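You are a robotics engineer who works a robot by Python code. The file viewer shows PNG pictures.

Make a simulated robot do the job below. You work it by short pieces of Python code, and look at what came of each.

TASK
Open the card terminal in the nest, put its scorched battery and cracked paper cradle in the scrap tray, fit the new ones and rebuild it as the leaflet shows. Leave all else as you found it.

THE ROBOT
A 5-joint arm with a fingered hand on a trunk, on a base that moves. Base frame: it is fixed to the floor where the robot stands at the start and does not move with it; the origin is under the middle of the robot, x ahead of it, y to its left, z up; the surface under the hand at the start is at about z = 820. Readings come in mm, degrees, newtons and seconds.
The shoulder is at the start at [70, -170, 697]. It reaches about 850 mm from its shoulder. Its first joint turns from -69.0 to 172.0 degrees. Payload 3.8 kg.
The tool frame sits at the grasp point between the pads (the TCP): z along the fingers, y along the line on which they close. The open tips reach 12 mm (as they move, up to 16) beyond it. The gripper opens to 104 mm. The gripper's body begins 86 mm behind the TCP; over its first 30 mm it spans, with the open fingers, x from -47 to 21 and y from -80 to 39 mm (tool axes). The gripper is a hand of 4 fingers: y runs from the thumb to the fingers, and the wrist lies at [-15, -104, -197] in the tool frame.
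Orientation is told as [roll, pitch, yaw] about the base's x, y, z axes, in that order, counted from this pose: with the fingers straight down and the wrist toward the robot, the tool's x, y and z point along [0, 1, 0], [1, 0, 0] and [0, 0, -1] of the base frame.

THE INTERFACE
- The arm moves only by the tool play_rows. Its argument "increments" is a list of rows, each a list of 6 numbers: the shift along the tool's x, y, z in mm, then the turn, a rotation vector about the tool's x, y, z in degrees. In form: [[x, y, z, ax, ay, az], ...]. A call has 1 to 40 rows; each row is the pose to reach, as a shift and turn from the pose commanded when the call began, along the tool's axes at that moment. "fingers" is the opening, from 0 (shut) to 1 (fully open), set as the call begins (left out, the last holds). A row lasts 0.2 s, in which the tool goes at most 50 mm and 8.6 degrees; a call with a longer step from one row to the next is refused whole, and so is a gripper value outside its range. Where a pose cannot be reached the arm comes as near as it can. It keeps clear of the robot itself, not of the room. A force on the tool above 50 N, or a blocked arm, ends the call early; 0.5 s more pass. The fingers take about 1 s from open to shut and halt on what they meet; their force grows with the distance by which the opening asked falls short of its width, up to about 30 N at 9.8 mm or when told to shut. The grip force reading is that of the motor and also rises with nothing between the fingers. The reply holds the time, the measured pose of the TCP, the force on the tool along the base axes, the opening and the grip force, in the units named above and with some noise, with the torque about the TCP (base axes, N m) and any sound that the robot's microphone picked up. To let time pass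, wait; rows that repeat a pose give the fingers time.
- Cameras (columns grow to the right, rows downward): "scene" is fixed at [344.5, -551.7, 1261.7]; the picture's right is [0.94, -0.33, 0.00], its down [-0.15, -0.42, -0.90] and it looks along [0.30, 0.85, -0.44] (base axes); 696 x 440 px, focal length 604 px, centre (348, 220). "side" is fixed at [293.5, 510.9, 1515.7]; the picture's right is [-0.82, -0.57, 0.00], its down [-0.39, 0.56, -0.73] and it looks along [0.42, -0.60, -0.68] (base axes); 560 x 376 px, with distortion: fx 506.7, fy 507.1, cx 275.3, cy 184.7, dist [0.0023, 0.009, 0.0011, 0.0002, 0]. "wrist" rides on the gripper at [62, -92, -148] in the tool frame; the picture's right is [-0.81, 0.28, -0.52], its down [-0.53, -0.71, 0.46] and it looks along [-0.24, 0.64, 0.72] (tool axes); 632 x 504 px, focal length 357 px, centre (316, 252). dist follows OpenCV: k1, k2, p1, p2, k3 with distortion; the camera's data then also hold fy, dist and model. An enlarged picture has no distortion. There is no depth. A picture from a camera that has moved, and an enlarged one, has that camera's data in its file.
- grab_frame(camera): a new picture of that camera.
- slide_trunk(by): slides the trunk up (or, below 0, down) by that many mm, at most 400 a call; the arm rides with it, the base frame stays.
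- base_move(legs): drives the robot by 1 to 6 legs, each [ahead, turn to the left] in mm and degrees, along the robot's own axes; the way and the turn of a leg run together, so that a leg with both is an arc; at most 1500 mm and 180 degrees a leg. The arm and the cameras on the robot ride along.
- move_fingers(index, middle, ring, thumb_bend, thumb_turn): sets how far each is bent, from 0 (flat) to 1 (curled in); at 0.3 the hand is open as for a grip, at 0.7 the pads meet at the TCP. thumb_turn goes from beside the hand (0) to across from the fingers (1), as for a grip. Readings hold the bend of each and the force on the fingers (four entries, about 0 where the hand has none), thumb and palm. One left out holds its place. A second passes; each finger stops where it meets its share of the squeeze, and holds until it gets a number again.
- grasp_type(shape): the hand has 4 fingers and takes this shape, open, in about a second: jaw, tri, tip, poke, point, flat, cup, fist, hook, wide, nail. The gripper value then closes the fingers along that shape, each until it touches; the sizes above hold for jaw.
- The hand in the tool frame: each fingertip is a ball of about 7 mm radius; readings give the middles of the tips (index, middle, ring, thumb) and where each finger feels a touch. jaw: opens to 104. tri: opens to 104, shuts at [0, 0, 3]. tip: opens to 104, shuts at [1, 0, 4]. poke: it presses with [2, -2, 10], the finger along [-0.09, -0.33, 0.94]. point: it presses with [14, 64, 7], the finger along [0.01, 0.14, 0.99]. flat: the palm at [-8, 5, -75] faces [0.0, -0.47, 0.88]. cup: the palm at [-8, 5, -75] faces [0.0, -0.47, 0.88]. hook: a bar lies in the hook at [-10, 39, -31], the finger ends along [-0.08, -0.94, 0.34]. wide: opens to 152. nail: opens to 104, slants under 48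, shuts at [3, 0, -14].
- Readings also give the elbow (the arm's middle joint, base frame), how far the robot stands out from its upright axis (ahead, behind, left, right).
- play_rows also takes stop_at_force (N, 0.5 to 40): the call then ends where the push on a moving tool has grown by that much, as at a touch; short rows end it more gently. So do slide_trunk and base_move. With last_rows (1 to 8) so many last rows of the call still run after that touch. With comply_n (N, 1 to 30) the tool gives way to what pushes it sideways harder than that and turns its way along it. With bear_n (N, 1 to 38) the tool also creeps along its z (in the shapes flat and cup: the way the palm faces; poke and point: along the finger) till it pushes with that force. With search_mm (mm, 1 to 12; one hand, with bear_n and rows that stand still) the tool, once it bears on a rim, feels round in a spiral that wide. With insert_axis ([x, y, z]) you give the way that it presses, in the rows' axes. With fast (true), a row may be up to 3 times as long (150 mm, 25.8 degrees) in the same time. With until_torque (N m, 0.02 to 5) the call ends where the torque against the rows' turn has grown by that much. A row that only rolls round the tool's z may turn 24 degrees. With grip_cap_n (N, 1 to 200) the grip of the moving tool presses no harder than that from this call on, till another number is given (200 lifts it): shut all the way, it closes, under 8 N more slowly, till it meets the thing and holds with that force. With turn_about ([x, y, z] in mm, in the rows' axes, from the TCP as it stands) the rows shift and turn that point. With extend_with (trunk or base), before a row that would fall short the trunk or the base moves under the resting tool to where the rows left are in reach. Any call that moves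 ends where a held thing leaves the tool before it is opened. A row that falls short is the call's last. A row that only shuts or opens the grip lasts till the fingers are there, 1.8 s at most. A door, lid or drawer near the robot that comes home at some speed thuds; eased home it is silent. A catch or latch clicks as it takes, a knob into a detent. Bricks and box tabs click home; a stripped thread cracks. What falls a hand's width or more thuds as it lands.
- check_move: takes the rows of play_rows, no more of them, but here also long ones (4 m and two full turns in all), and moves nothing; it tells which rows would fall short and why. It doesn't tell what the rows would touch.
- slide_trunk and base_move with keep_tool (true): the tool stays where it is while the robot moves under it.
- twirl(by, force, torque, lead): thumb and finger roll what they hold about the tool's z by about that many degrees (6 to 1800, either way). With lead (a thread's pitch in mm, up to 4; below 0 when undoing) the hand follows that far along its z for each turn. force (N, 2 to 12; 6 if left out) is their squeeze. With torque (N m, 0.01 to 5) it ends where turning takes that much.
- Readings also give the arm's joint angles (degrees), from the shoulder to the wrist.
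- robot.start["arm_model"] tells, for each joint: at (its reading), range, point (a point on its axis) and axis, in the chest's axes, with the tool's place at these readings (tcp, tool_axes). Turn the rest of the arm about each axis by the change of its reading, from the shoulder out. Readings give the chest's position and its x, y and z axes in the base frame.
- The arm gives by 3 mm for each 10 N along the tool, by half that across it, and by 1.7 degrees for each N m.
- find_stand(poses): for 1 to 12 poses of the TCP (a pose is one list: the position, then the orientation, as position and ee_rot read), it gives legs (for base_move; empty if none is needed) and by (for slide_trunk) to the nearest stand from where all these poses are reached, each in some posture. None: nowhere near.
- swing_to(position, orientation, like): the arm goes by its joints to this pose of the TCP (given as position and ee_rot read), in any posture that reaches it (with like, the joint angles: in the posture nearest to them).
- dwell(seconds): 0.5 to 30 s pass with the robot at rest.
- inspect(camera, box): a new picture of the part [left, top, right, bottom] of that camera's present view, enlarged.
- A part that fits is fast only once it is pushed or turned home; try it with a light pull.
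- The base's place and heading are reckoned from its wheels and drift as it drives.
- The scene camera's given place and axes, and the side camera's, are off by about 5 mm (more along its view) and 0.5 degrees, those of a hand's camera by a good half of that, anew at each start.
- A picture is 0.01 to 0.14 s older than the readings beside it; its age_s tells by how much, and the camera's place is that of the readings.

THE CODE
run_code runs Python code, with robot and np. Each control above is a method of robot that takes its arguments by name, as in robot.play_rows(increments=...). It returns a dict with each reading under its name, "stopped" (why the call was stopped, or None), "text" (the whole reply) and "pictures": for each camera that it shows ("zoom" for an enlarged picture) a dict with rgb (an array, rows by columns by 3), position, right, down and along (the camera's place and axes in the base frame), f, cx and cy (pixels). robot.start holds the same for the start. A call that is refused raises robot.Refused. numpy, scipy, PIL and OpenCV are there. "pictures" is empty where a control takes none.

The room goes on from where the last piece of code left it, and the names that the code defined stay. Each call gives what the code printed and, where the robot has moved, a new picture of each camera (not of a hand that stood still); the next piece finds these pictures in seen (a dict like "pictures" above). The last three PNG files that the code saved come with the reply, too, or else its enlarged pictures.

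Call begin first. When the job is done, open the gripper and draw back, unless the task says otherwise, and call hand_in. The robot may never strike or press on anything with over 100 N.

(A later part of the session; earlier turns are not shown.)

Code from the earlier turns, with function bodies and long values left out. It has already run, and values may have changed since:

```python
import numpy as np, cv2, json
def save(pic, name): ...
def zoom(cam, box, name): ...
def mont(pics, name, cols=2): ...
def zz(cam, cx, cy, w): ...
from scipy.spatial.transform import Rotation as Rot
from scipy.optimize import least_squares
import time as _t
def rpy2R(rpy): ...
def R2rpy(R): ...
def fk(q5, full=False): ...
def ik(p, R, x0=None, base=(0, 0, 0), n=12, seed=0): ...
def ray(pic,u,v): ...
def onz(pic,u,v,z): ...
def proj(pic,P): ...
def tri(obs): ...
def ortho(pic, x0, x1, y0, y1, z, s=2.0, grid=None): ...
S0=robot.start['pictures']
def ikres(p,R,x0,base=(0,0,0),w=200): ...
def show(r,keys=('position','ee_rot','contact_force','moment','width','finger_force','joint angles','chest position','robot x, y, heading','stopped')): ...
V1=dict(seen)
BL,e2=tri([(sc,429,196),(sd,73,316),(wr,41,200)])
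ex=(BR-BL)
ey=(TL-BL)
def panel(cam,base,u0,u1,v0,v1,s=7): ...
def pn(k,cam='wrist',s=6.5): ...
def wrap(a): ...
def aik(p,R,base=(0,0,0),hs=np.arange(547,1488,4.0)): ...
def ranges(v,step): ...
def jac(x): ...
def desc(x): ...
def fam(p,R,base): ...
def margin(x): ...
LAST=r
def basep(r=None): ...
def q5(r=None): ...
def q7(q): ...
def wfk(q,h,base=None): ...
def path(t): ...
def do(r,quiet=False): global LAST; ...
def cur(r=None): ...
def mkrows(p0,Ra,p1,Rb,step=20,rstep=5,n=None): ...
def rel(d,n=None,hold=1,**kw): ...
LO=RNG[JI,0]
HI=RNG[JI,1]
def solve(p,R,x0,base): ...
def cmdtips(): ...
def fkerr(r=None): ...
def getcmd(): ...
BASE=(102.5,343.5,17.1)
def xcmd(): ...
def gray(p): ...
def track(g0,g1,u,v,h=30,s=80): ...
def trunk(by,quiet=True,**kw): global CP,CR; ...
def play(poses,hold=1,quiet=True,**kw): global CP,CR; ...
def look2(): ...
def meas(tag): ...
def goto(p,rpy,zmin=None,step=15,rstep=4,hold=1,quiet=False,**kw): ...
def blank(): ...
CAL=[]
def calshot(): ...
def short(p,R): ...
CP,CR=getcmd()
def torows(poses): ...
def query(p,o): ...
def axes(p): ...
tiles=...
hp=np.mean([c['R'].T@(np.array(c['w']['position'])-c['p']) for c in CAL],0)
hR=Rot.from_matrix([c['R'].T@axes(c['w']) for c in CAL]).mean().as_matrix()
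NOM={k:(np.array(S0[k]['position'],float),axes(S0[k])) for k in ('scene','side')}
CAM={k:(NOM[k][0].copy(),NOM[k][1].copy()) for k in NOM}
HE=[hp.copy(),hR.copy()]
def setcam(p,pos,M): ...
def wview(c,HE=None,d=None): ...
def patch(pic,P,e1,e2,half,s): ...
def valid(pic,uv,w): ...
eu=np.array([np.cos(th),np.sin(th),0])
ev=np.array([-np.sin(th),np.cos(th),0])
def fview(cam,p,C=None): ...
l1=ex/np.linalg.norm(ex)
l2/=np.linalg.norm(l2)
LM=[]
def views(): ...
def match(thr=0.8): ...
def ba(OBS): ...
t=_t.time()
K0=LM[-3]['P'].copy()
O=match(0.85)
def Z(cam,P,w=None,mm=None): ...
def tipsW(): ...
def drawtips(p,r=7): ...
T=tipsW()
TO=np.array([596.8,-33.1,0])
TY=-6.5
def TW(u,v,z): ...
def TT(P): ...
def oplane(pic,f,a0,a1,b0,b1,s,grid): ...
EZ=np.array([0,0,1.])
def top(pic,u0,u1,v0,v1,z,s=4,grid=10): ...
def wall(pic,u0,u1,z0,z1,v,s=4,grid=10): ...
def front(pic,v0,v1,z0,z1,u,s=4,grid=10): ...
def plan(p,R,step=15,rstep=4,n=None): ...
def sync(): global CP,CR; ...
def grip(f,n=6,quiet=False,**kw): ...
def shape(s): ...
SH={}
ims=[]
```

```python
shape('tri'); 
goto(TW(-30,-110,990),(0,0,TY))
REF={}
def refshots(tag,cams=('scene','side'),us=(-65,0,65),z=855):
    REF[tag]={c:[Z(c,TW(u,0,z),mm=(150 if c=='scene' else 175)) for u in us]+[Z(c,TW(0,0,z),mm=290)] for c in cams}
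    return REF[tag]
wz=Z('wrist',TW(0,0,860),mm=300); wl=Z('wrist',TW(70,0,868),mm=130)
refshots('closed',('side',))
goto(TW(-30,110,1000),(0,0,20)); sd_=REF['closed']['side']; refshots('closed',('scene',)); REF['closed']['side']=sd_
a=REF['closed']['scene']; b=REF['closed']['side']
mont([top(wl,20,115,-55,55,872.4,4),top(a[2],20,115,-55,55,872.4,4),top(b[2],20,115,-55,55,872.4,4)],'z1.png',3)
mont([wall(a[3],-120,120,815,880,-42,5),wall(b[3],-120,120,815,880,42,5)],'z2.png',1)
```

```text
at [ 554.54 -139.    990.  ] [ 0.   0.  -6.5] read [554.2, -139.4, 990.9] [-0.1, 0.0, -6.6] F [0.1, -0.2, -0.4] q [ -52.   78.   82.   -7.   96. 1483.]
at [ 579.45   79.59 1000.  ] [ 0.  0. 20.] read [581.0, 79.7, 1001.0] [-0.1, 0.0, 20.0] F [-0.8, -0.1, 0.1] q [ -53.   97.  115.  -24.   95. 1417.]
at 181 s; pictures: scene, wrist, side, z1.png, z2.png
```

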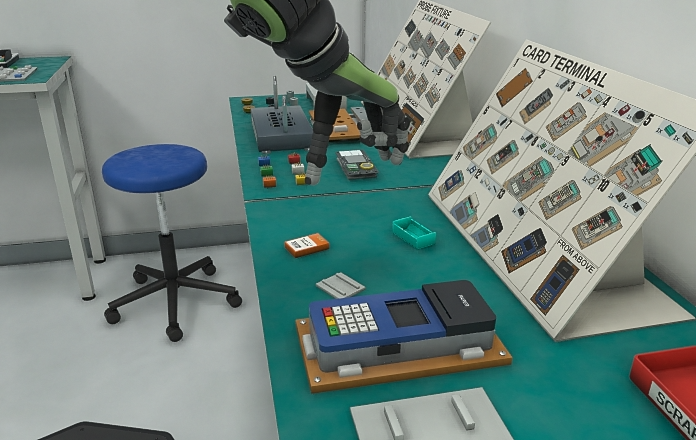

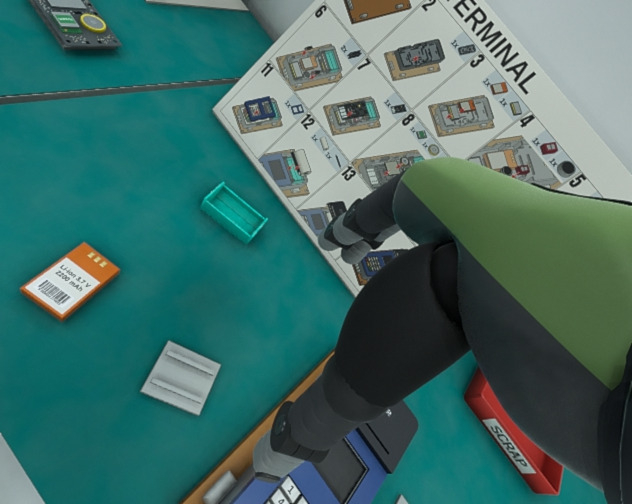

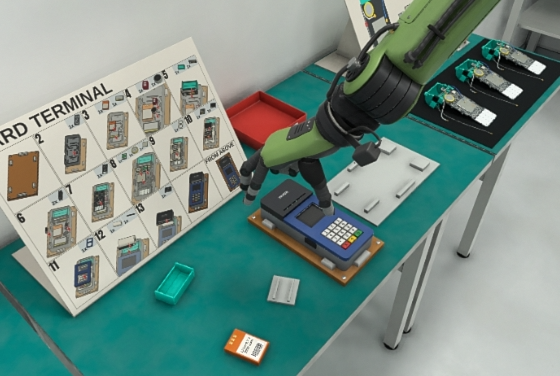

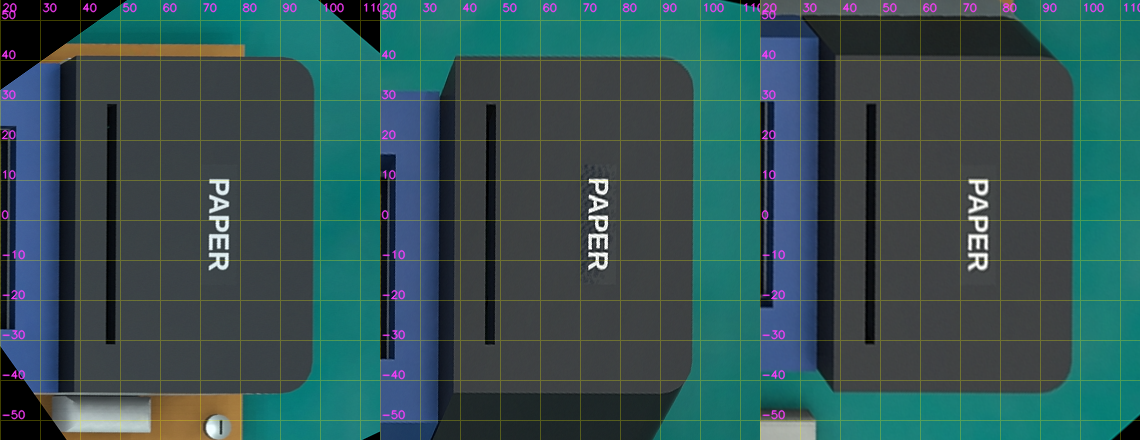

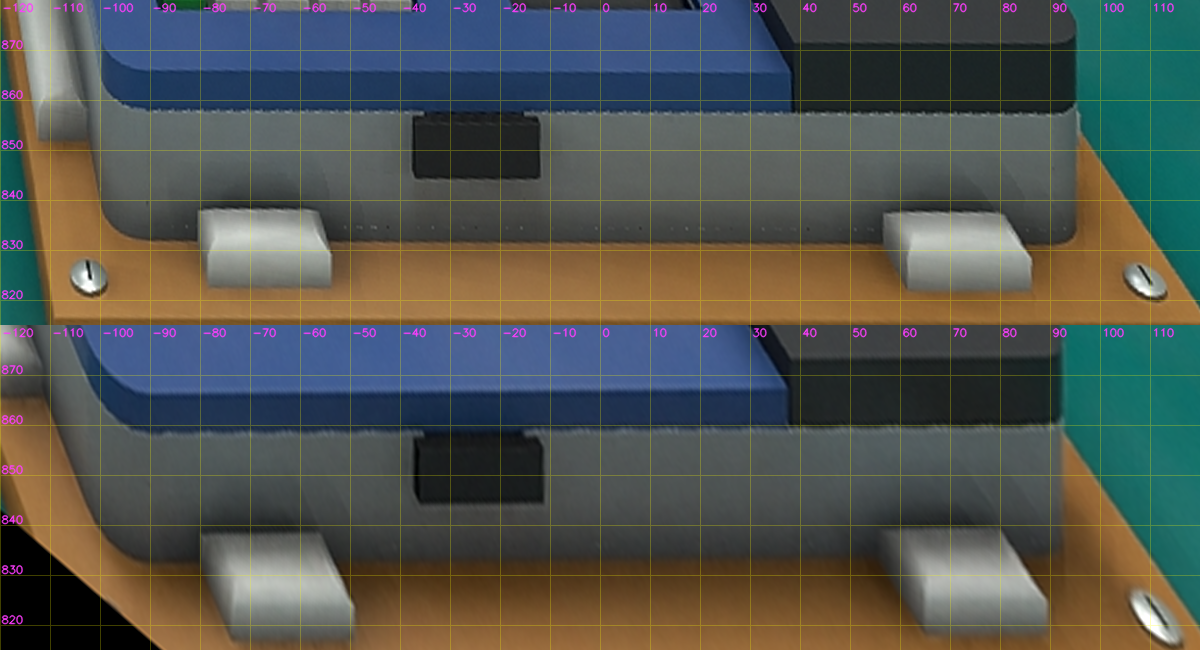

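```python
TO=TW(-1.7,-0.8,0); TY=-6.75; th=np.radians(TY); eu=np.array([np.cos(th),np.sin(th),0]); ev=np.array([-np.sin(th),np.cos(th),0])
YL=(0,0,TY); YT=(0,0,TY+90)
mont([top(wz,-110,110,-50,50,866.4,5),top(a[3],-110,110,-50,50,866.4,5)],'z1.png',1)
def rmap(o,base=None,us=(250,200,150,100,70,30,0,-40,-80,-120),vs=range(280,-341,-40),z=840):
    base=base or BASE
    print('   u\\v '+' '.join('%5d'%v for v in vs))
    for u in us:
        l=[]
        for v in vs:
            s=fam(TW(u,v,z),rpy2R(o),base); l.append('    .' if s is None else '%5d'%s[5])
        print('%6d '%u+' '.join(l))
rmap(YT); rmap(YL)
ov=setcam(V1['side'],*CAM['side']); mont([top(ov,-170,400,-470,380,823,1.1,50)],'z2.png',1)
```

```text
u\v   280   240   200   160   120    80    40     0   -40   -80  -120  -160  -200  -240  -280  -320
   250     .     .     .     .     .     .     .     .     .     .     .     .     .     .     .     .
   200     .     .     .     .     .     .     .     .     .     .     .     .     .     .     .     .
   150     .     .     .     .     .     .     .     .     .     .     .     .     .     .     .     .
   100     .     .     .     .  1025  1050  1053  1032     .     .     .     .     .     .     .     .
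    70     .     .     .  1071  1105  1122  1127  1120  1096  1035     .     .     .     .     .     .
    30     .  1019  1100  1142  1167  1182  1188  1186  1173  1148  1097     .     .     .     .     .
     0     .  1085  1142  1178  1201  1216  1222  1222  1213  1194  1161  1093     .     .     .     .
   -40  1049  1135  1182  1214  1236  1251  1258  1259  1253  1239     .     .     .     .     .     .
   -80  1099  1168  1211  1241  1263  1278  1286     .     .     .     .     .     .     .     .     .
  -120  1127  1190  1231  1262  1283  1298     .     .     .     .     .     .     .     .     .     .
   u\v   280   240   200   160   120    80    40     0   -40   -80  -120  -160  -200  -240  -280  -320
   250     .     .     .     .     .     .     .     .     .     .     .     .     .     .     .     .
   200     .     .     .     .     .     .     .  1175  1160  1139  1108  1047     .     .     .     .
   150     .     .     .     .     .     .  1219  1212  1205  1195  1179  1153  1110     .     .     .
   100     .     .     .     .     .     .  1240  1240  1240  1236  1228  1213  1188  1146     .     .
    70     .     .     .     .     .  1248  1250  1254  1258  1258  1254  1243  1223  1191  1132     .
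    30     .     .     .     .     .  1254  1262  1273  1281  1286  1286  1279  1264  1238  1196  1111
     0     .     .     .     .  1249  1257  1271  1287  1300  1308  1310  1305  1292  1269  1233  1171
   -40     .     .     .     .  1243  1262  1288  1312  1330  1340  1344  1339  1327  1306  1274  1224
   -80     .     .     .  1223  1239  1276  1317  1349  1368  1378  1380  1374  1361  1340  1310  1264
  -120     .     .     .     .  1246  1346     .     .  1422  1423  1419  1410  1394  1372  1341  1298
at 181 s; pictures: z1.png, z2.png
```

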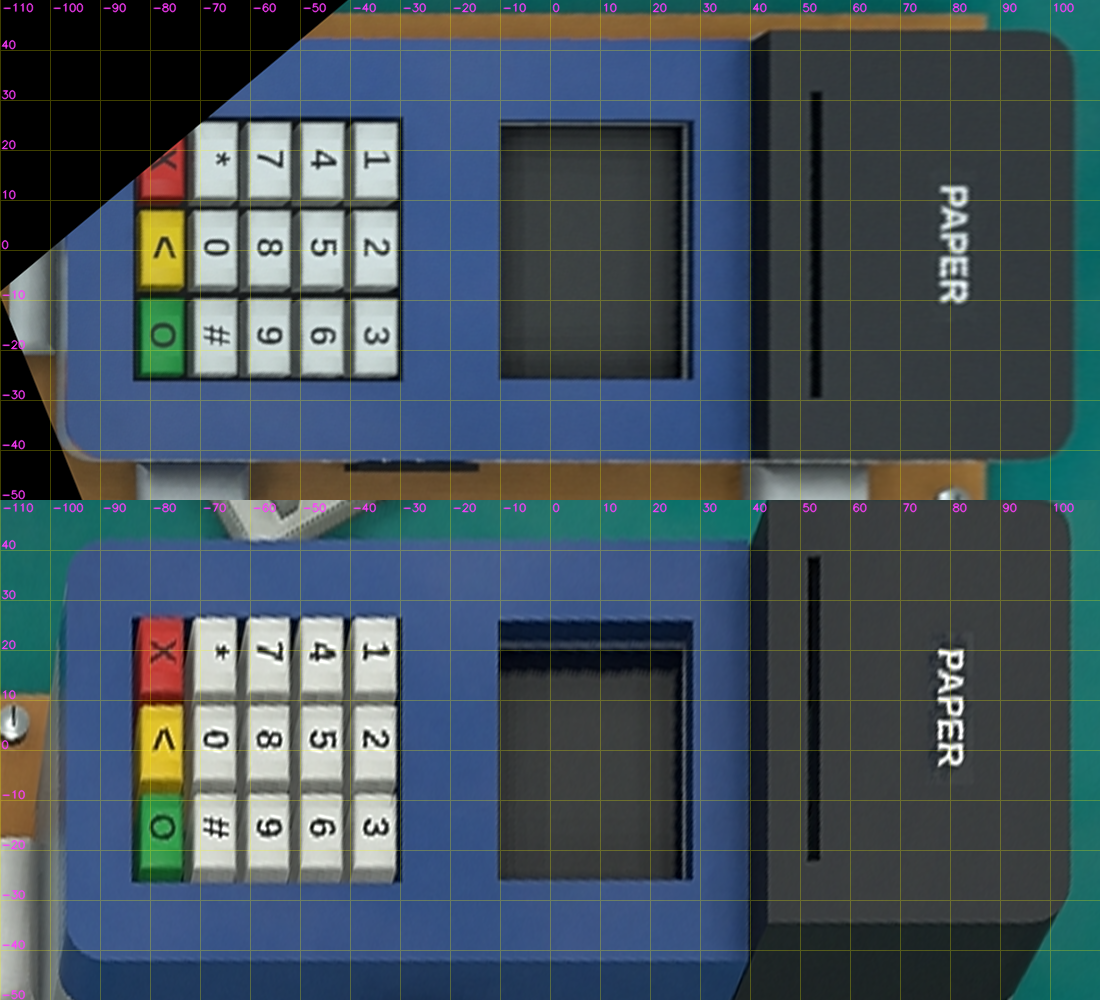

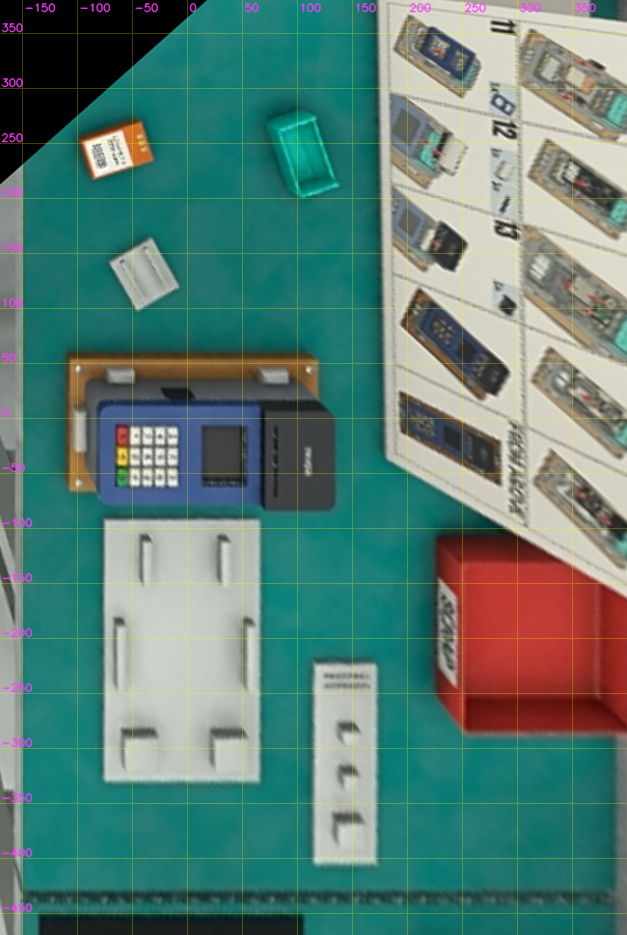

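```python
def tpos(): return TT(CP)
def gt(u,v,z,o=None,**kw):
    kw.setdefault('quiet',True)
    r=goto(TW(u,v,z),CR if o is None else o,**kw)
    return r
def fine(u,v,z,o=None,**kw):
    """two-stage exact move"""
    gt(u,v,z,o,**kw); sync()
    R=CR if o is None else (rpy2R(o) if np.ndim(o)==1 else o)
    e=TW(u,v,z)-CP; a=np.degrees(np.linalg.norm(Rot.from_matrix(R@CR.T).as_rotvec()))
    if np.abs(e).max()>0.3 or a>0.12: gt(u,v,z,o,**kw); sync()
    st()
def st(): print('T cmd',tpos(),R2rpy(CR),'read',TT(cur()[0]),LAST['ee_rot'],'F',LAST['contact_force'],'w',LAST['width'],LAST['stopped'] or '')
def Fm(t=1.0):
    r=do(robot.dwell(seconds=t),True); return np.array(r['contact_force'])
grip(1,quiet=True)
fine(70,0,905,YT,zmin=930)
trunk(-35,stop_at_force=4); st(); print(TT(tipsW()))
mont([drawtips(Z('scene',TW(70,0,870),mm=150)),drawtips(Z('side',TW(70,0,870),mm=170))],'z1.png')
```

```text
T cmd [ 69.62   0.23 905.16] [-0.07  0.03 83.23] read [ 69.54   1.89 904.9 ] [-0.1, -0.2, 83.0] F [-0.5, 0.8, 0.6] w 103.0 
T cmd [ 69.62   0.23 870.16] [-0.07  0.03 83.23] read [ 70.5    0.59 870.6 ] [-0.2, 0.0, 83.0] F [-0.3, 0.0, 0.5] w 103.0 
[[ 61.35  57.   867.2 ]
 [ 78.86  59.45 865.65]
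 [ 95.    -6.09 925.2 ]
 [ 69.6  -59.13 868.64]]
at 199 s; pictures: scene, wrist, side, z1.png
```

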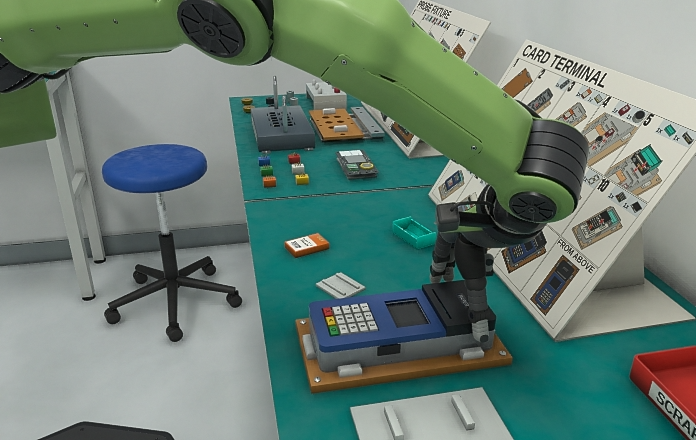

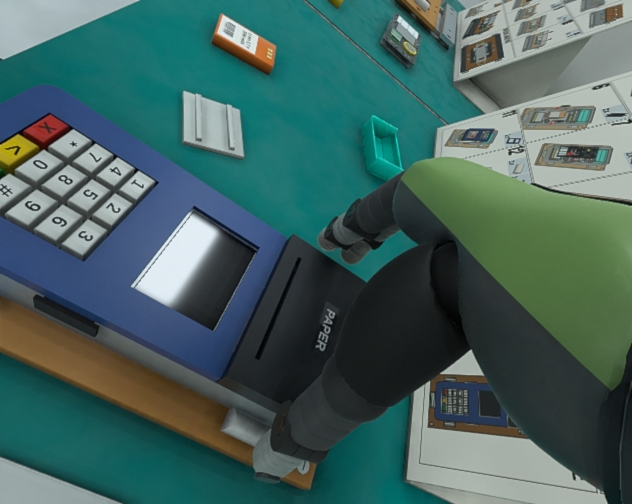

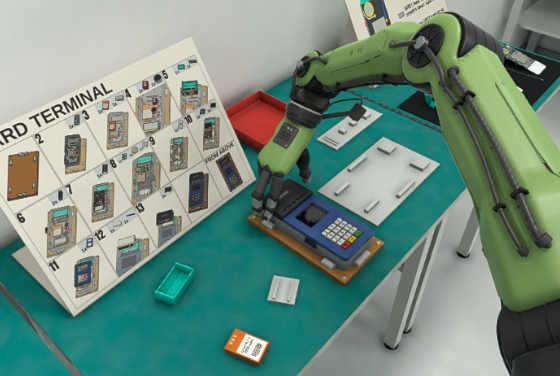

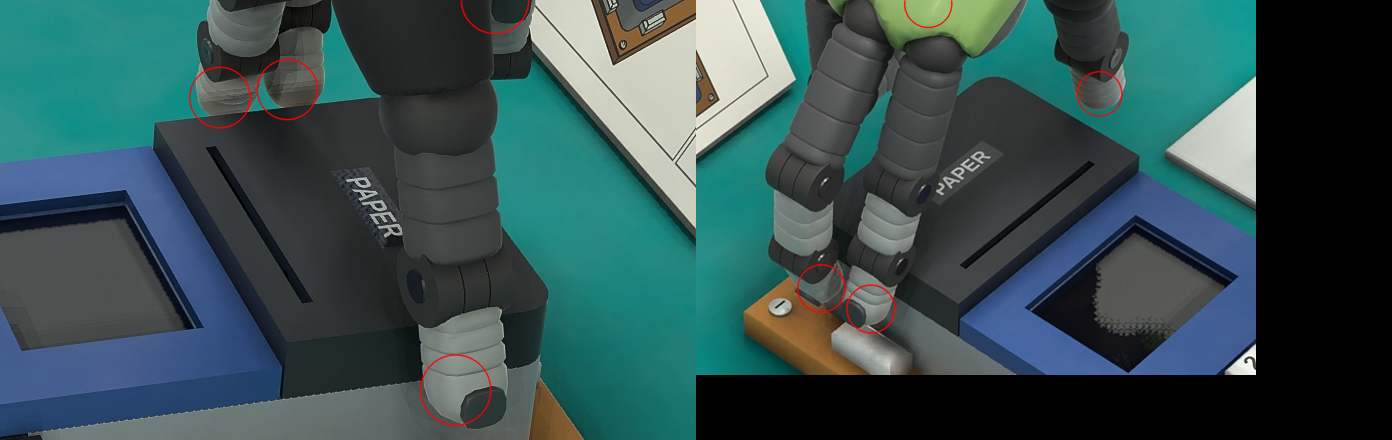

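```python
r=grip(0,grip_cap_n=8); print(r['text']); print(Fm())
GR={}
def wref(tag,P,mm=140):
    GR[tag]=dict(w=Z('wrist',P,mm=mm),sc=Z('scene',P,mm=150),sd=Z('side',P,mm=175),CP=CP.copy(),CR=CR.copy()); return GR[tag]
g0=wref('lid0',TW(70,0,870))
trunk(3,stop_at_force=8); st(); print(Fm())
trunk(3,stop_at_force=8); st(); print(Fm(), LAST['finger forces'])
g1=wref('lid6',TW(70,0,870))
mont([g1['sc'],g1['sd']],'z1.png')
```

```text
w 85.4 f 7.9 [0.3, 4.8, 0.0, 0.1, 5.9, 0.1] tips [[7.2, 50.5, 4.7], [-8.7, 46.7, 3.9], [-24.8, -5.0, -65.5], [-0.1, -47.2, 3.8]] F [0.3, -0.6, -1.2]
time: 201.0
position: [664.8, -41.5, 870.4]
ee_rot: [-0.2, 0.0, 83.0]
contact_force: [0.3, -0.6, -1.2]
mean force: [-0.02, -0.18, 0.0]
moment: [0.01, 0.03, 0.04]
width: 85.4
finger_force: 7.9
shape: tri
bend: [0.36, 0.39, 1.0, 0.38, 0.99]
finger forces: [0.3, 4.8, 0.0, 0.1, 5.9, 0.1]
fingertips: [[7.2, 50.5, 4.7], [-8.7, 46.7, 3.9], [-24.8, -5.0, -65.5], [-0.1, -47.2, 3.8]]
touch: [[8.2, 42.2, -0.2], [-9.2, 42.0, 3.1], -, [-0.2, -42.7, 1.6]]
joint angles: [-54.9, 115.1, 0.0, 58.2, 0.0, 69.1, 59.6]
elbow: [441.6, -53.8, 1206.6]
joints allow a turn about the tool's z of: [0.0, 0.0]
trunk travel left (down, up): [-602.0, 338.0]
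robot x, y, heading: [103.7, 342.3, 17.3]
stands out: [478.0, 272.0, 309.0, 698.0]
chest position: [103.0, 342.9, 1149.9]
chest axes: [[0.9558, 0.2939, 0.0], [-0.2939, 0.9558, 0.0004], [0.0001, -0.0004, 1.0]]
[ 0.  -0.7  0.2]
T cmd [ 69.62   0.23 873.16] [-0.07  0.03 83.23] read [ 70.52   0.39 870.9 ] [0.0, -0.1, 83.2] F [0.0, -0.2, -2.6] w 85.9 
[-0.2  0.4 -0.9]
T cmd [ 69.62   0.23 876.16] [-0.07  0.03 83.23] read [ 69.34   0.15 875.  ] [0.0, -0.2, 83.2] F [-0.9, -0.7, -2.9] w 86.0 
[-1.  -0.6 -3.9] [0.4, 4.8, 0.0, 0.1, 5.9, 0.0]
at 205 s; pictures: scene, wrist, side, z1.png
```

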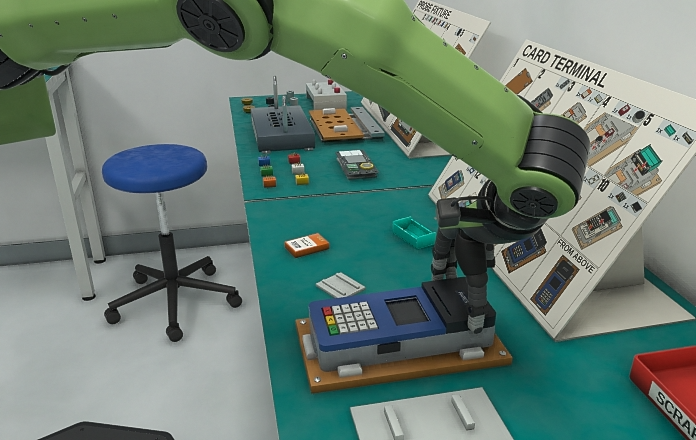

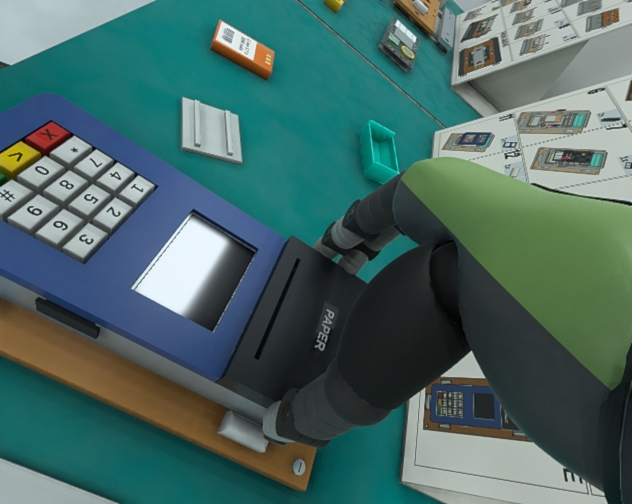

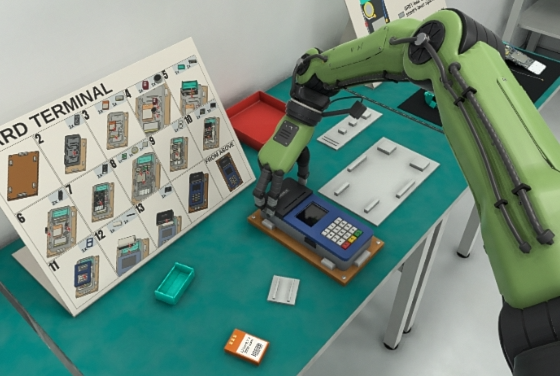

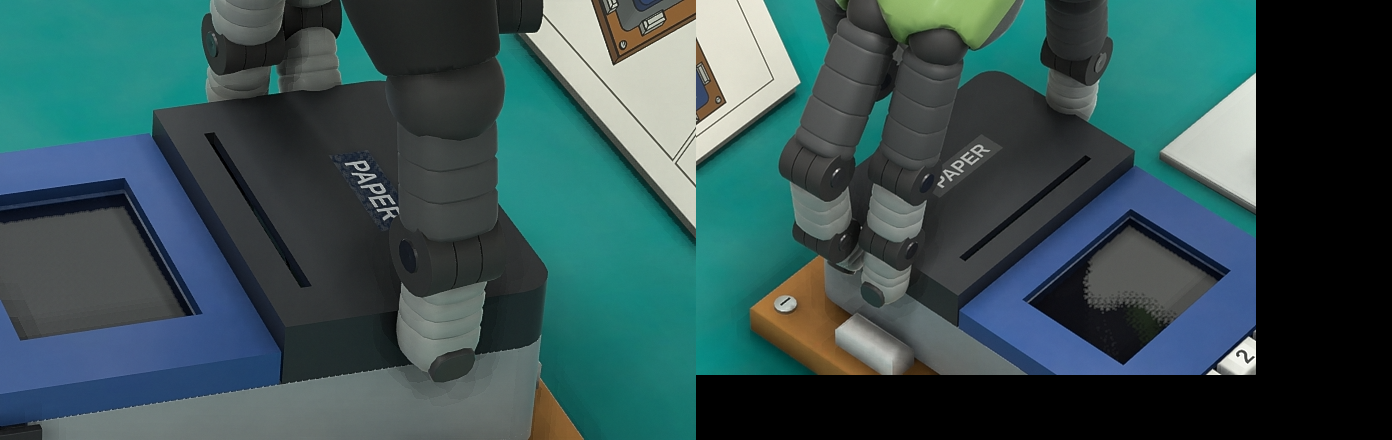

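```python
print(Fm(3), LAST['moment'], LAST['text'].split('touch')[1][:90])
s1=Z('scene',TW(0,0,855),mm=290); s2=Z('side',TW(0,0,855),mm=290); s3=Z('scene',TW(55,-42,860),mm=110)
mont([wall(REF['closed']['scene'][3],-120,120,820,885,-42,4.5),wall(s1,-120,120,820,885,-42,4.5),wall(s2,-120,120,820,885,42,4.5)],'z1.png',1)
save(s3,'z2.png')
trunk(-6,stop_at_force=8); st(); print(Fm(2))
```

```text
[-1.1 -0.5 -2.1] [-0.03, 0.0, 0.06] : [-, [-8.0, 42.3, 3.7], -, [0.1, -41.8, 1.5]]
joint angles: [-54.8, 115.1, 0.0, 58.2, 0.0
T cmd [ 69.62   0.23 870.16] [-0.07  0.03 83.23] read [ 70.24   0.26 870.1 ] [-0.2, -0.1, 83.1] F [0.7, 0.3, -0.7] w 86.0 
[0.1 0.4 0.4]
at 211 s; pictures: scene, wrist, side, z1.png, z2.png
```

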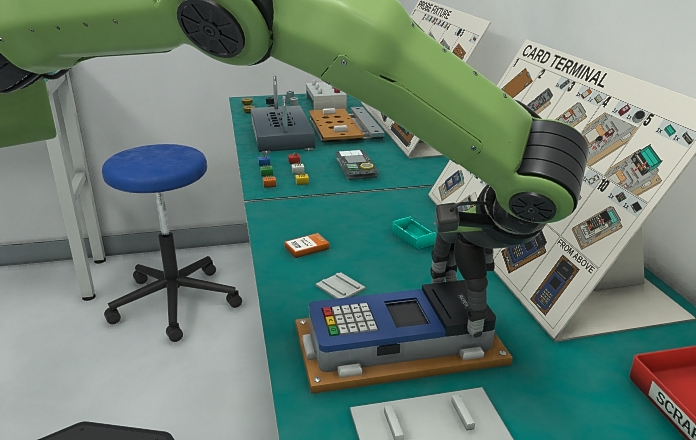

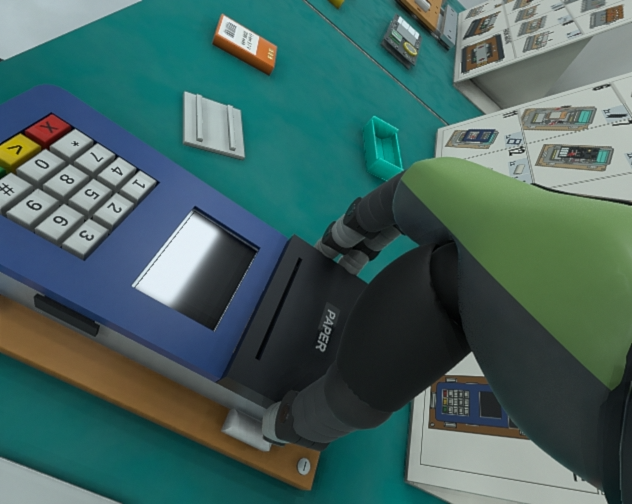

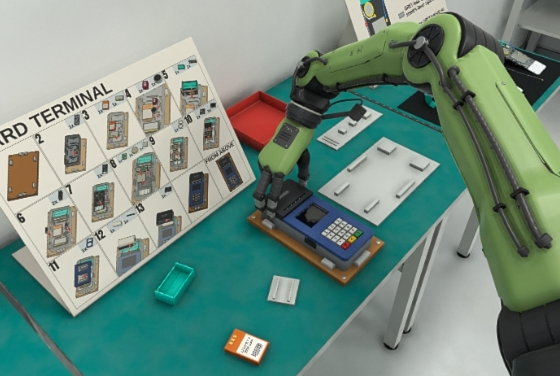

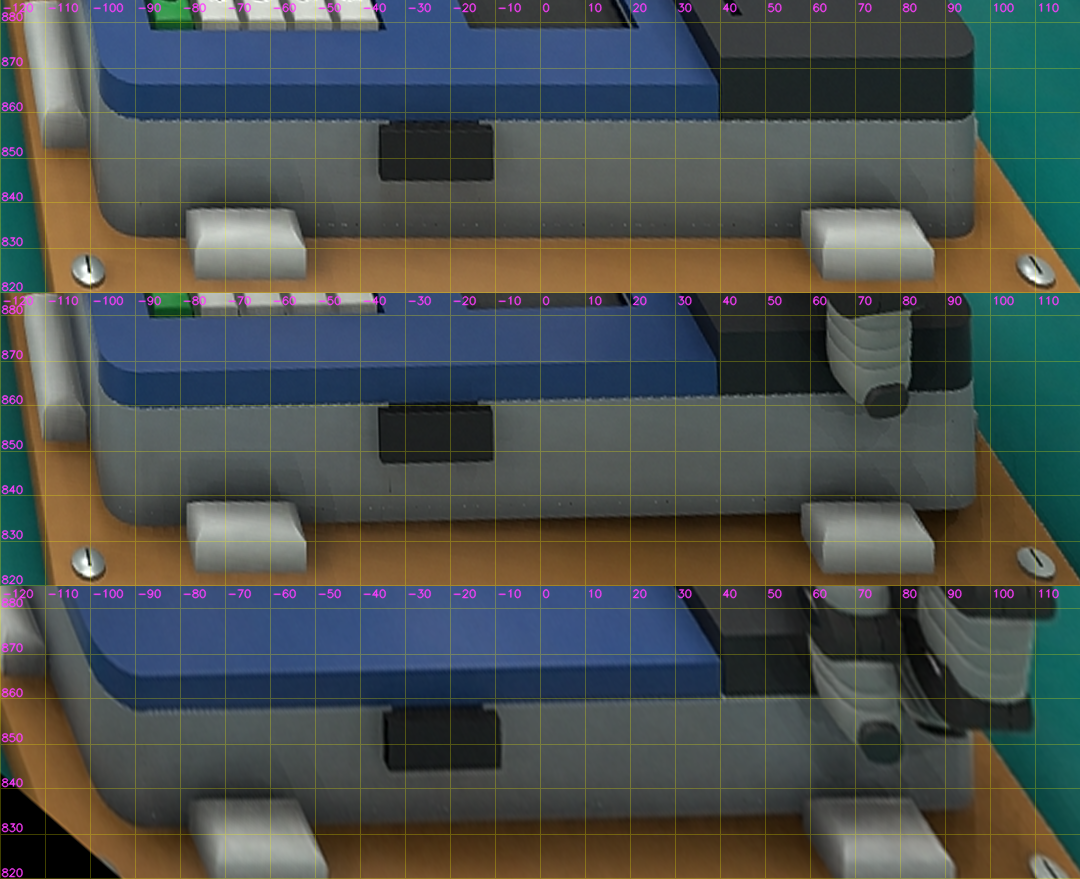

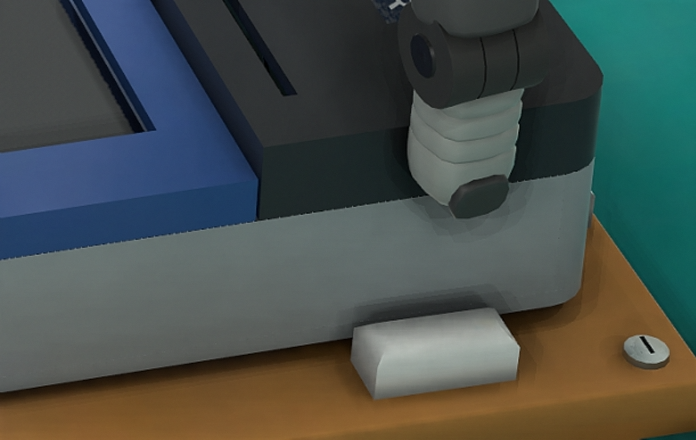

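```python
grip(1,quiet=True); trunk(25); shape('tip'); grip(1)
trunk(-25,stop_at_force=4); st()
r=grip(0,grip_cap_n=5); print(Fm(2),LAST['moment'], LAST['text'].split('touch')[1][:70])
def touch(): 
    t=LAST['text']; return t.split('touch:')[1].split('\n')[0] if 'touch:' in t else '-'
trunk(3); print(Fm(2),LAST['moment'],LAST['finger forces'],touch())
s1=Z('scene',TW(0,0,855),mm=290); s3=Z('scene',TW(55,-42,860),mm=110)
mont([wall(s1,-120,120,820,885,-42,4.5),s3['rgb']],'z1.png',1)
```

```text
w 97.5 f 0.1 [0.0, 0.1, 0.0, 0.1, 0.0, 0.0] tips [[0.0, 58.2, 1.5], [-9.2, -4.0, -46.2], [-25.5, -7.2, -55.1], [0.1, -58.6, 2.7]] F [-0.8, -1.0, -0.2]
T cmd [ 69.62   0.23 870.16] [-0.07  0.03 83.23] read [ 70.07  -0.06 869.6 ] [-0.2, 0.0, 83.0] F [-1.5, 0.1, 0.1] w 97.5 
w 80.1 f 5.2 [5.3, 0.1, 0.0, 0.1, 4.5, 0.0] tips [[0.1, 44.3, 3.9], [-8.7, -3.6, -57.3], [-24.7, -6.2, -62.3], [0.1, -49.6, 2.9]] F [-0.7, 1.2, 0.6]
[ 0.2  0.9 -0.6] [-0.01, 0.0, -0.03] : [[-0.2, 41.3, 4.1], -, -, [0.1, -43.0, 2.2]]
joint angles: [-54.9, 1
[-0.3  0.7 -2.3] [-0.01, -0.03, 0.01] [5.2, 0.0, 0.0, 0.0, 4.5, 0.1]  [[1.0, 40.2, 3.7], -, -, [-0.5, -42.5, 2.5]]
at 226 s; pictures: scene, wrist, side, z1.png
```

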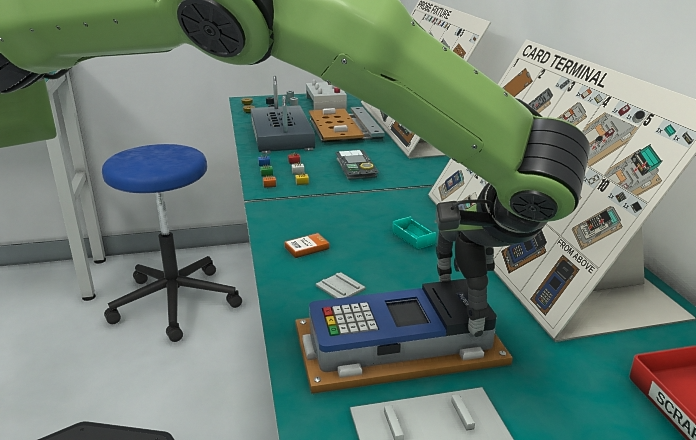

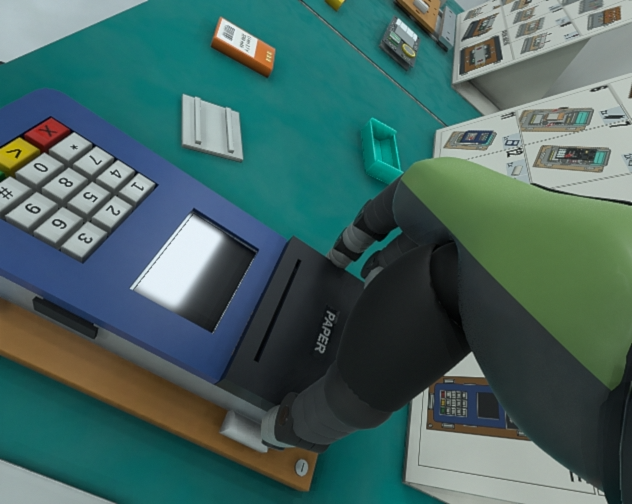

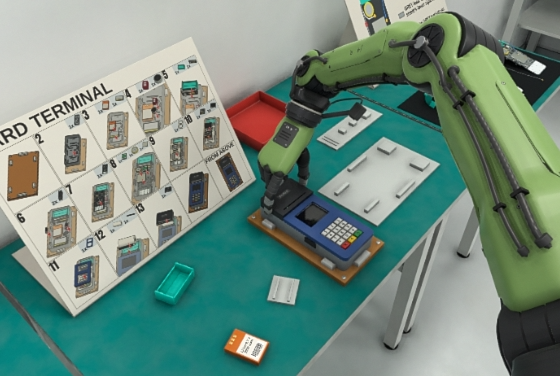

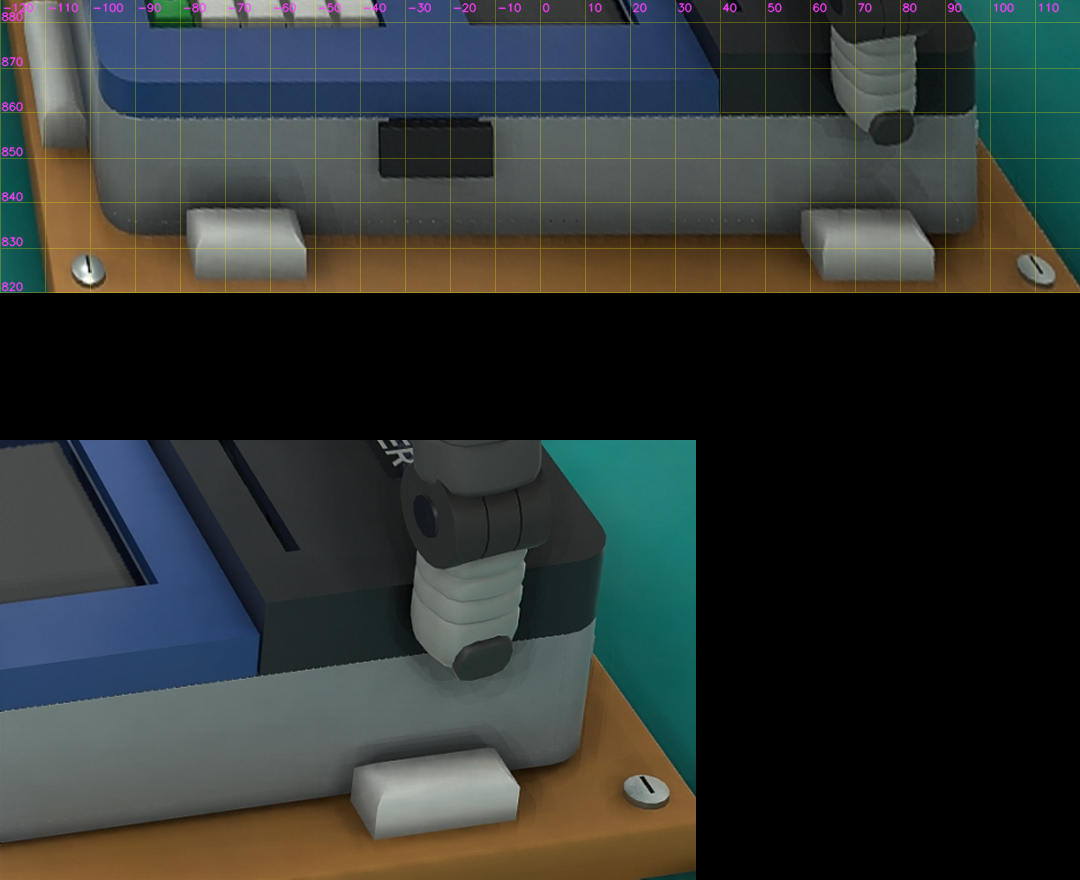

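```python
trunk(-3); grip(1,quiet=True); trunk(3.2); st()
r=grip(0,grip_cap_n=4); print(Fm(2),LAST['moment'],touch())
s0=Z('side',TW(70,42,865),mm=100); w0=Z('wrist',TW(70,-42,865),mm=70)
trunk(4); print(Fm(2),LAST['moment'],LAST['finger forces'],touch())
s1=Z('scene',TW(0,0,855),mm=290); s3=Z('side',TW(70,42,865),mm=100)
mont([wall(s1,-120,120,820,885,-42,4.5)],'z1.png',1); mont([s0,w0],'z2.png')
```

```text
T cmd [ 69.62   0.23 873.36] [-0.07  0.03 83.23] read [ 70.24   0.26 872.4 ] [-0.1, -0.1, 83.0] F [0.0, 0.2, -0.1] w 91.5 
w 79.4 f 3.9 [4.2, 0.1, 0.0, 0.0, 4.2, 0.0] tips [[-0.7, 45.6, 4.2], [-8.8, -2.6, -55.9], [-26.1, -5.9, -61.8], [0.0, -49.2, 2.9]] F [1.1, -0.2, 0.1]
[-0.7  0.6  0.5] [0.04, -0.01, -0.01]  [[0.1, 40.9, 4.0], -, -, [-0.1, -43.4, 3.4]]
[0.6 0.2 1.2] [0.0, 0.01, 0.01] [3.2, 0.1, 0.0, 0.0, 2.7, 0.1]  [[-0.5, 41.1, 6.5], -, -, [0.1, -43.7, 6.3]]
at 241 s; pictures: scene, wrist, side, z1.png, z2.png
```

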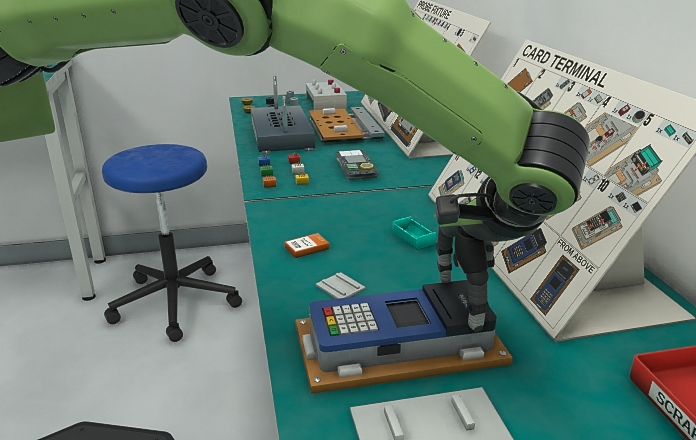

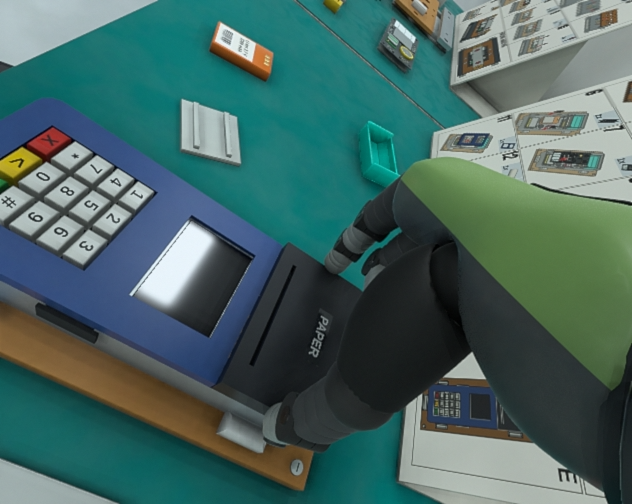

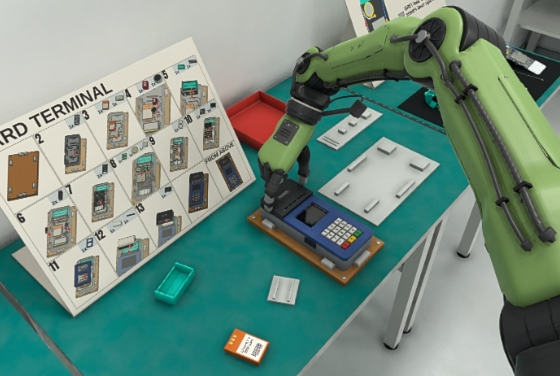

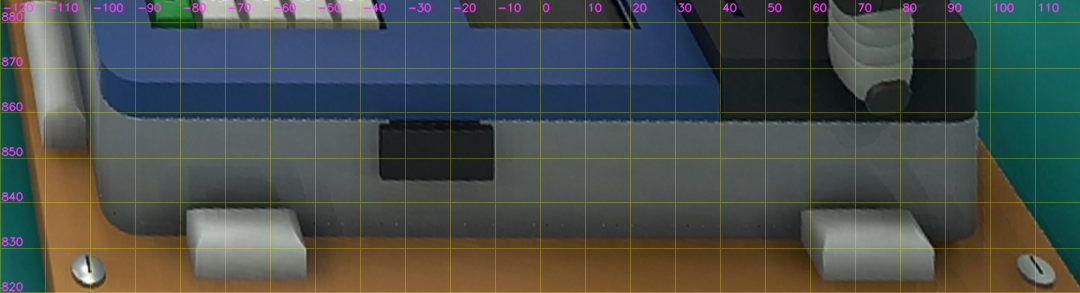

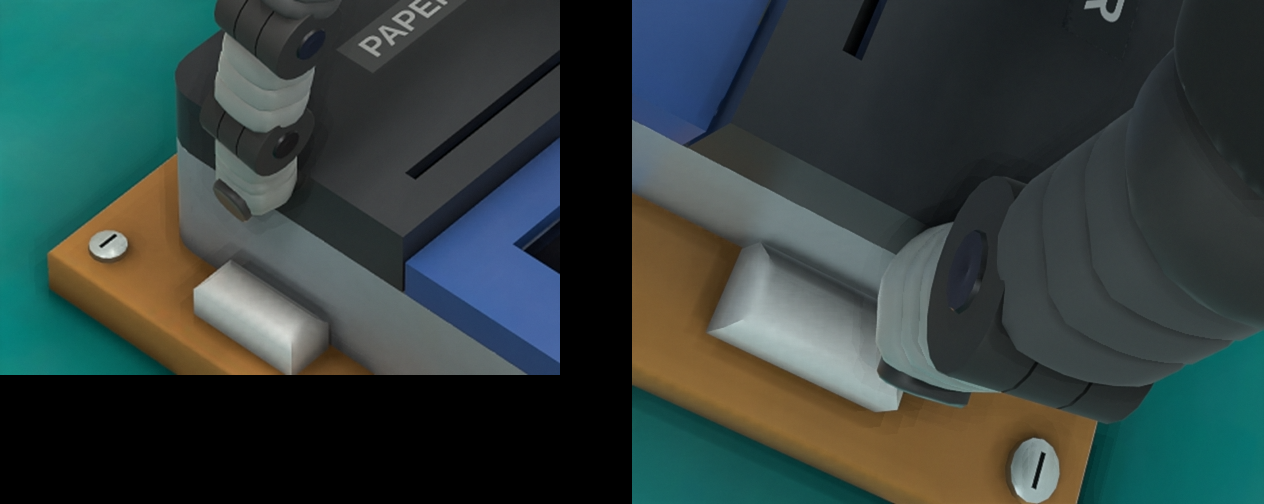

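```python
grip(1,quiet=True); trunk(45); shape('tri'); grip(0.75,quiet=True)
OL5=(0,5,TY)
fine(70.3,0,895,OL5,zmin=915)
print(desc(xcmd()))
trunk(-19.5,stop_at_force=4); st(); print(TT(tipsW()))
grip(0,grip_cap_n=3); print(Fm(1),touch())
mont([drawtips(Z('scene',TW(70,0,870),mm=130)),drawtips(Z('side',TW(70,0,870),mm=150))],'z1.png')
```

```text
T cmd [ 70.41  -0.11 895.06] [-0.03  5.01 -6.78] read [ 70.12  -0.46 896.  ] [0.2, 4.8, -6.9] F [0.1, -0.3, 0.2] w 78.7 
[ -65.99  114.34   88.55  -12.17  135.52 1322.71] dh/dxy [-0.38  0.18] dh/drpy [-1.26  3.36 -1.51] dq/dmm 0.19 elbow [ 209.88 -478.79 1352.71]
T cmd [ 70.41  -0.11 875.56] [-0.03  5.01 -6.78] read [ 70.41  -1.23 876.4 ] [0.2, 4.9, -6.9] F [0.8, -0.5, 0.1] w 78.7 
[[115.37   8.97 867.52]
 [116.2   -9.64 868.21]
 [ 68.13 -25.47 931.44]
 [ 23.44  -0.16 877.14]]
w 53.2 f 2.9 [1.6, 1.0, 0.1, 0.1, 3.4, 0.0] tips [[9.4, 34.3, 4.4], [-9.4, 33.9, 4.5], [-25.2, -7.3, -59.7], [-0.1, -34.8, 3.6]] F [-0.2, 0.0, 1.5]
[ 0.4 -0.1  3.3]  [[8.6, 28.6, 4.4], [-8.7, 27.2, 5.2], -, [-0.4, -30.1, 8.0]]
at 267 s; pictures: scene, wrist, side, z1.png
```

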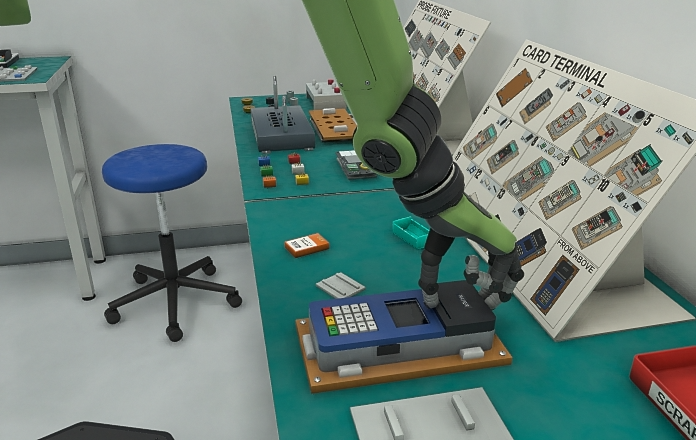

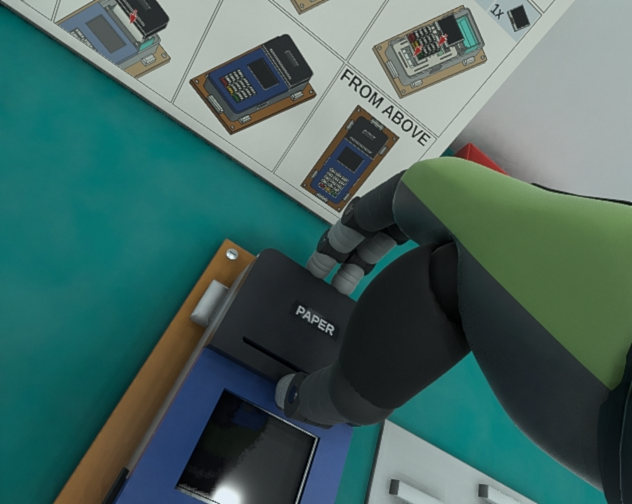

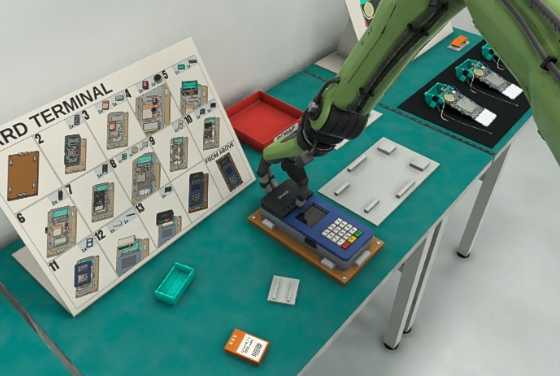

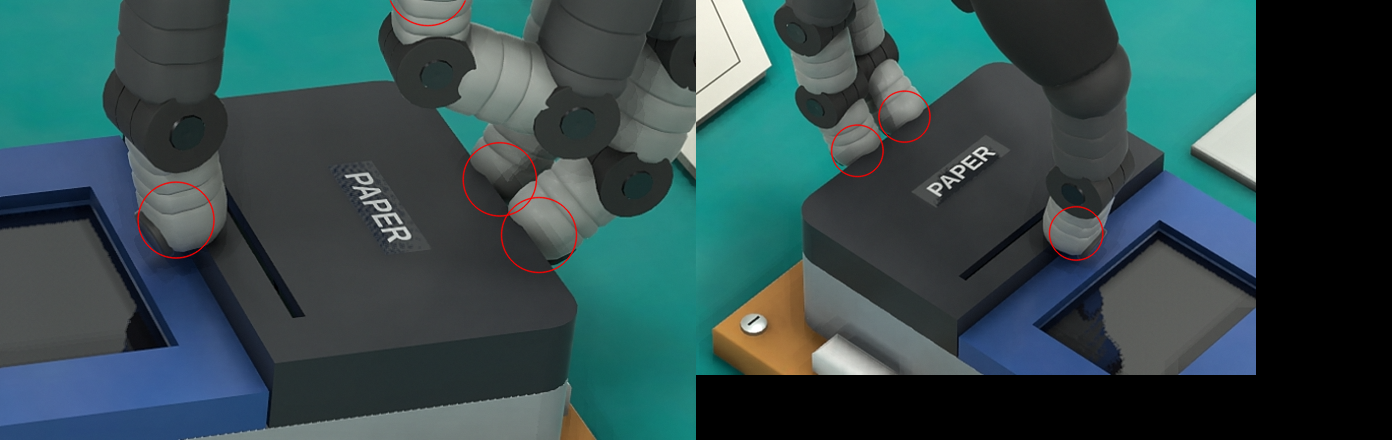

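```python
grip(0.62); F0=Fm(2); print(F0)
for i in range(6):
    trunk(-1.2); F=Fm(1); print(tpos()[2].round(1),F,LAST['finger forces'],touch())
    if F[2]-F0[2]>7: break
grip(0,grip_cap_n=18); print(Fm(1),LAST['moment'],touch())
mont([drawtips(Z('scene',TW(70,0,870),mm=130)),drawtips(Z('side',TW(70,0,870),mm=150))],'z1.png')
```

```text
w 65.2 f 0.0 [0.0, 0.0, 0.1, 0.0, 0.1, 0.0] tips [[9.3, 39.1, 4.5], [-9.0, 39.0, 4.0], [-25.0, -6.4, -55.9], [0.7, -39.4, 3.2]] F [0.6, 0.3, -0.4]
[ 0.6  0.2 -0.4]
874.4 [-0.5  0.  -0.1] [0.0, 0.1, 0.1, 0.1, 0.0, 0.0] -
873.2 [0.4 0.3 0.6] [0.1, 0.1, 0.0, 0.1, 0.1, 0.0] -
872.0 [-0.5  0.3  0.6] [0.0, 0.0, 0.1, 0.1, 0.0, 0.0] -
870.8 [ 0.5  0.3 -0.1] [0.0, 0.1, 0.0, 0.0, 0.2, 0.0] -
869.6 [0.5 0.4 2.1] [0.0, 0.1, 0.1, 0.0, 1.4, 0.1]  [-, -, -, [-0.5, -38.8, 10.6]]
868.4 [-0.4 -1.2  5.8] [0.0, 0.0, 0.0, 0.1, 4.3, 0.0]  [-, -, -, [0.7, -40.0, 9.3]]
   >> heard: pop
w 54.7 f 18.2 [7.4, 8.7, 0.0, 0.0, 17.9, 0.0] tips [[8.1, 32.2, 4.0], [-8.2, 31.8, 4.3], [-26.2, -3.6, -64.7], [-0.3, -38.1, 2.5]] F [0.6, -0.2, 5.4]
[ 0.6 -0.3  6.4] [0.04, 0.26, -0.02]  [[8.4, 27.4, 4.8], [-8.0, 27.2, 4.0], -, [-4.2, -40.9, 9.4]]
at 284 s; pictures: scene, wrist, side, z1.png
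```

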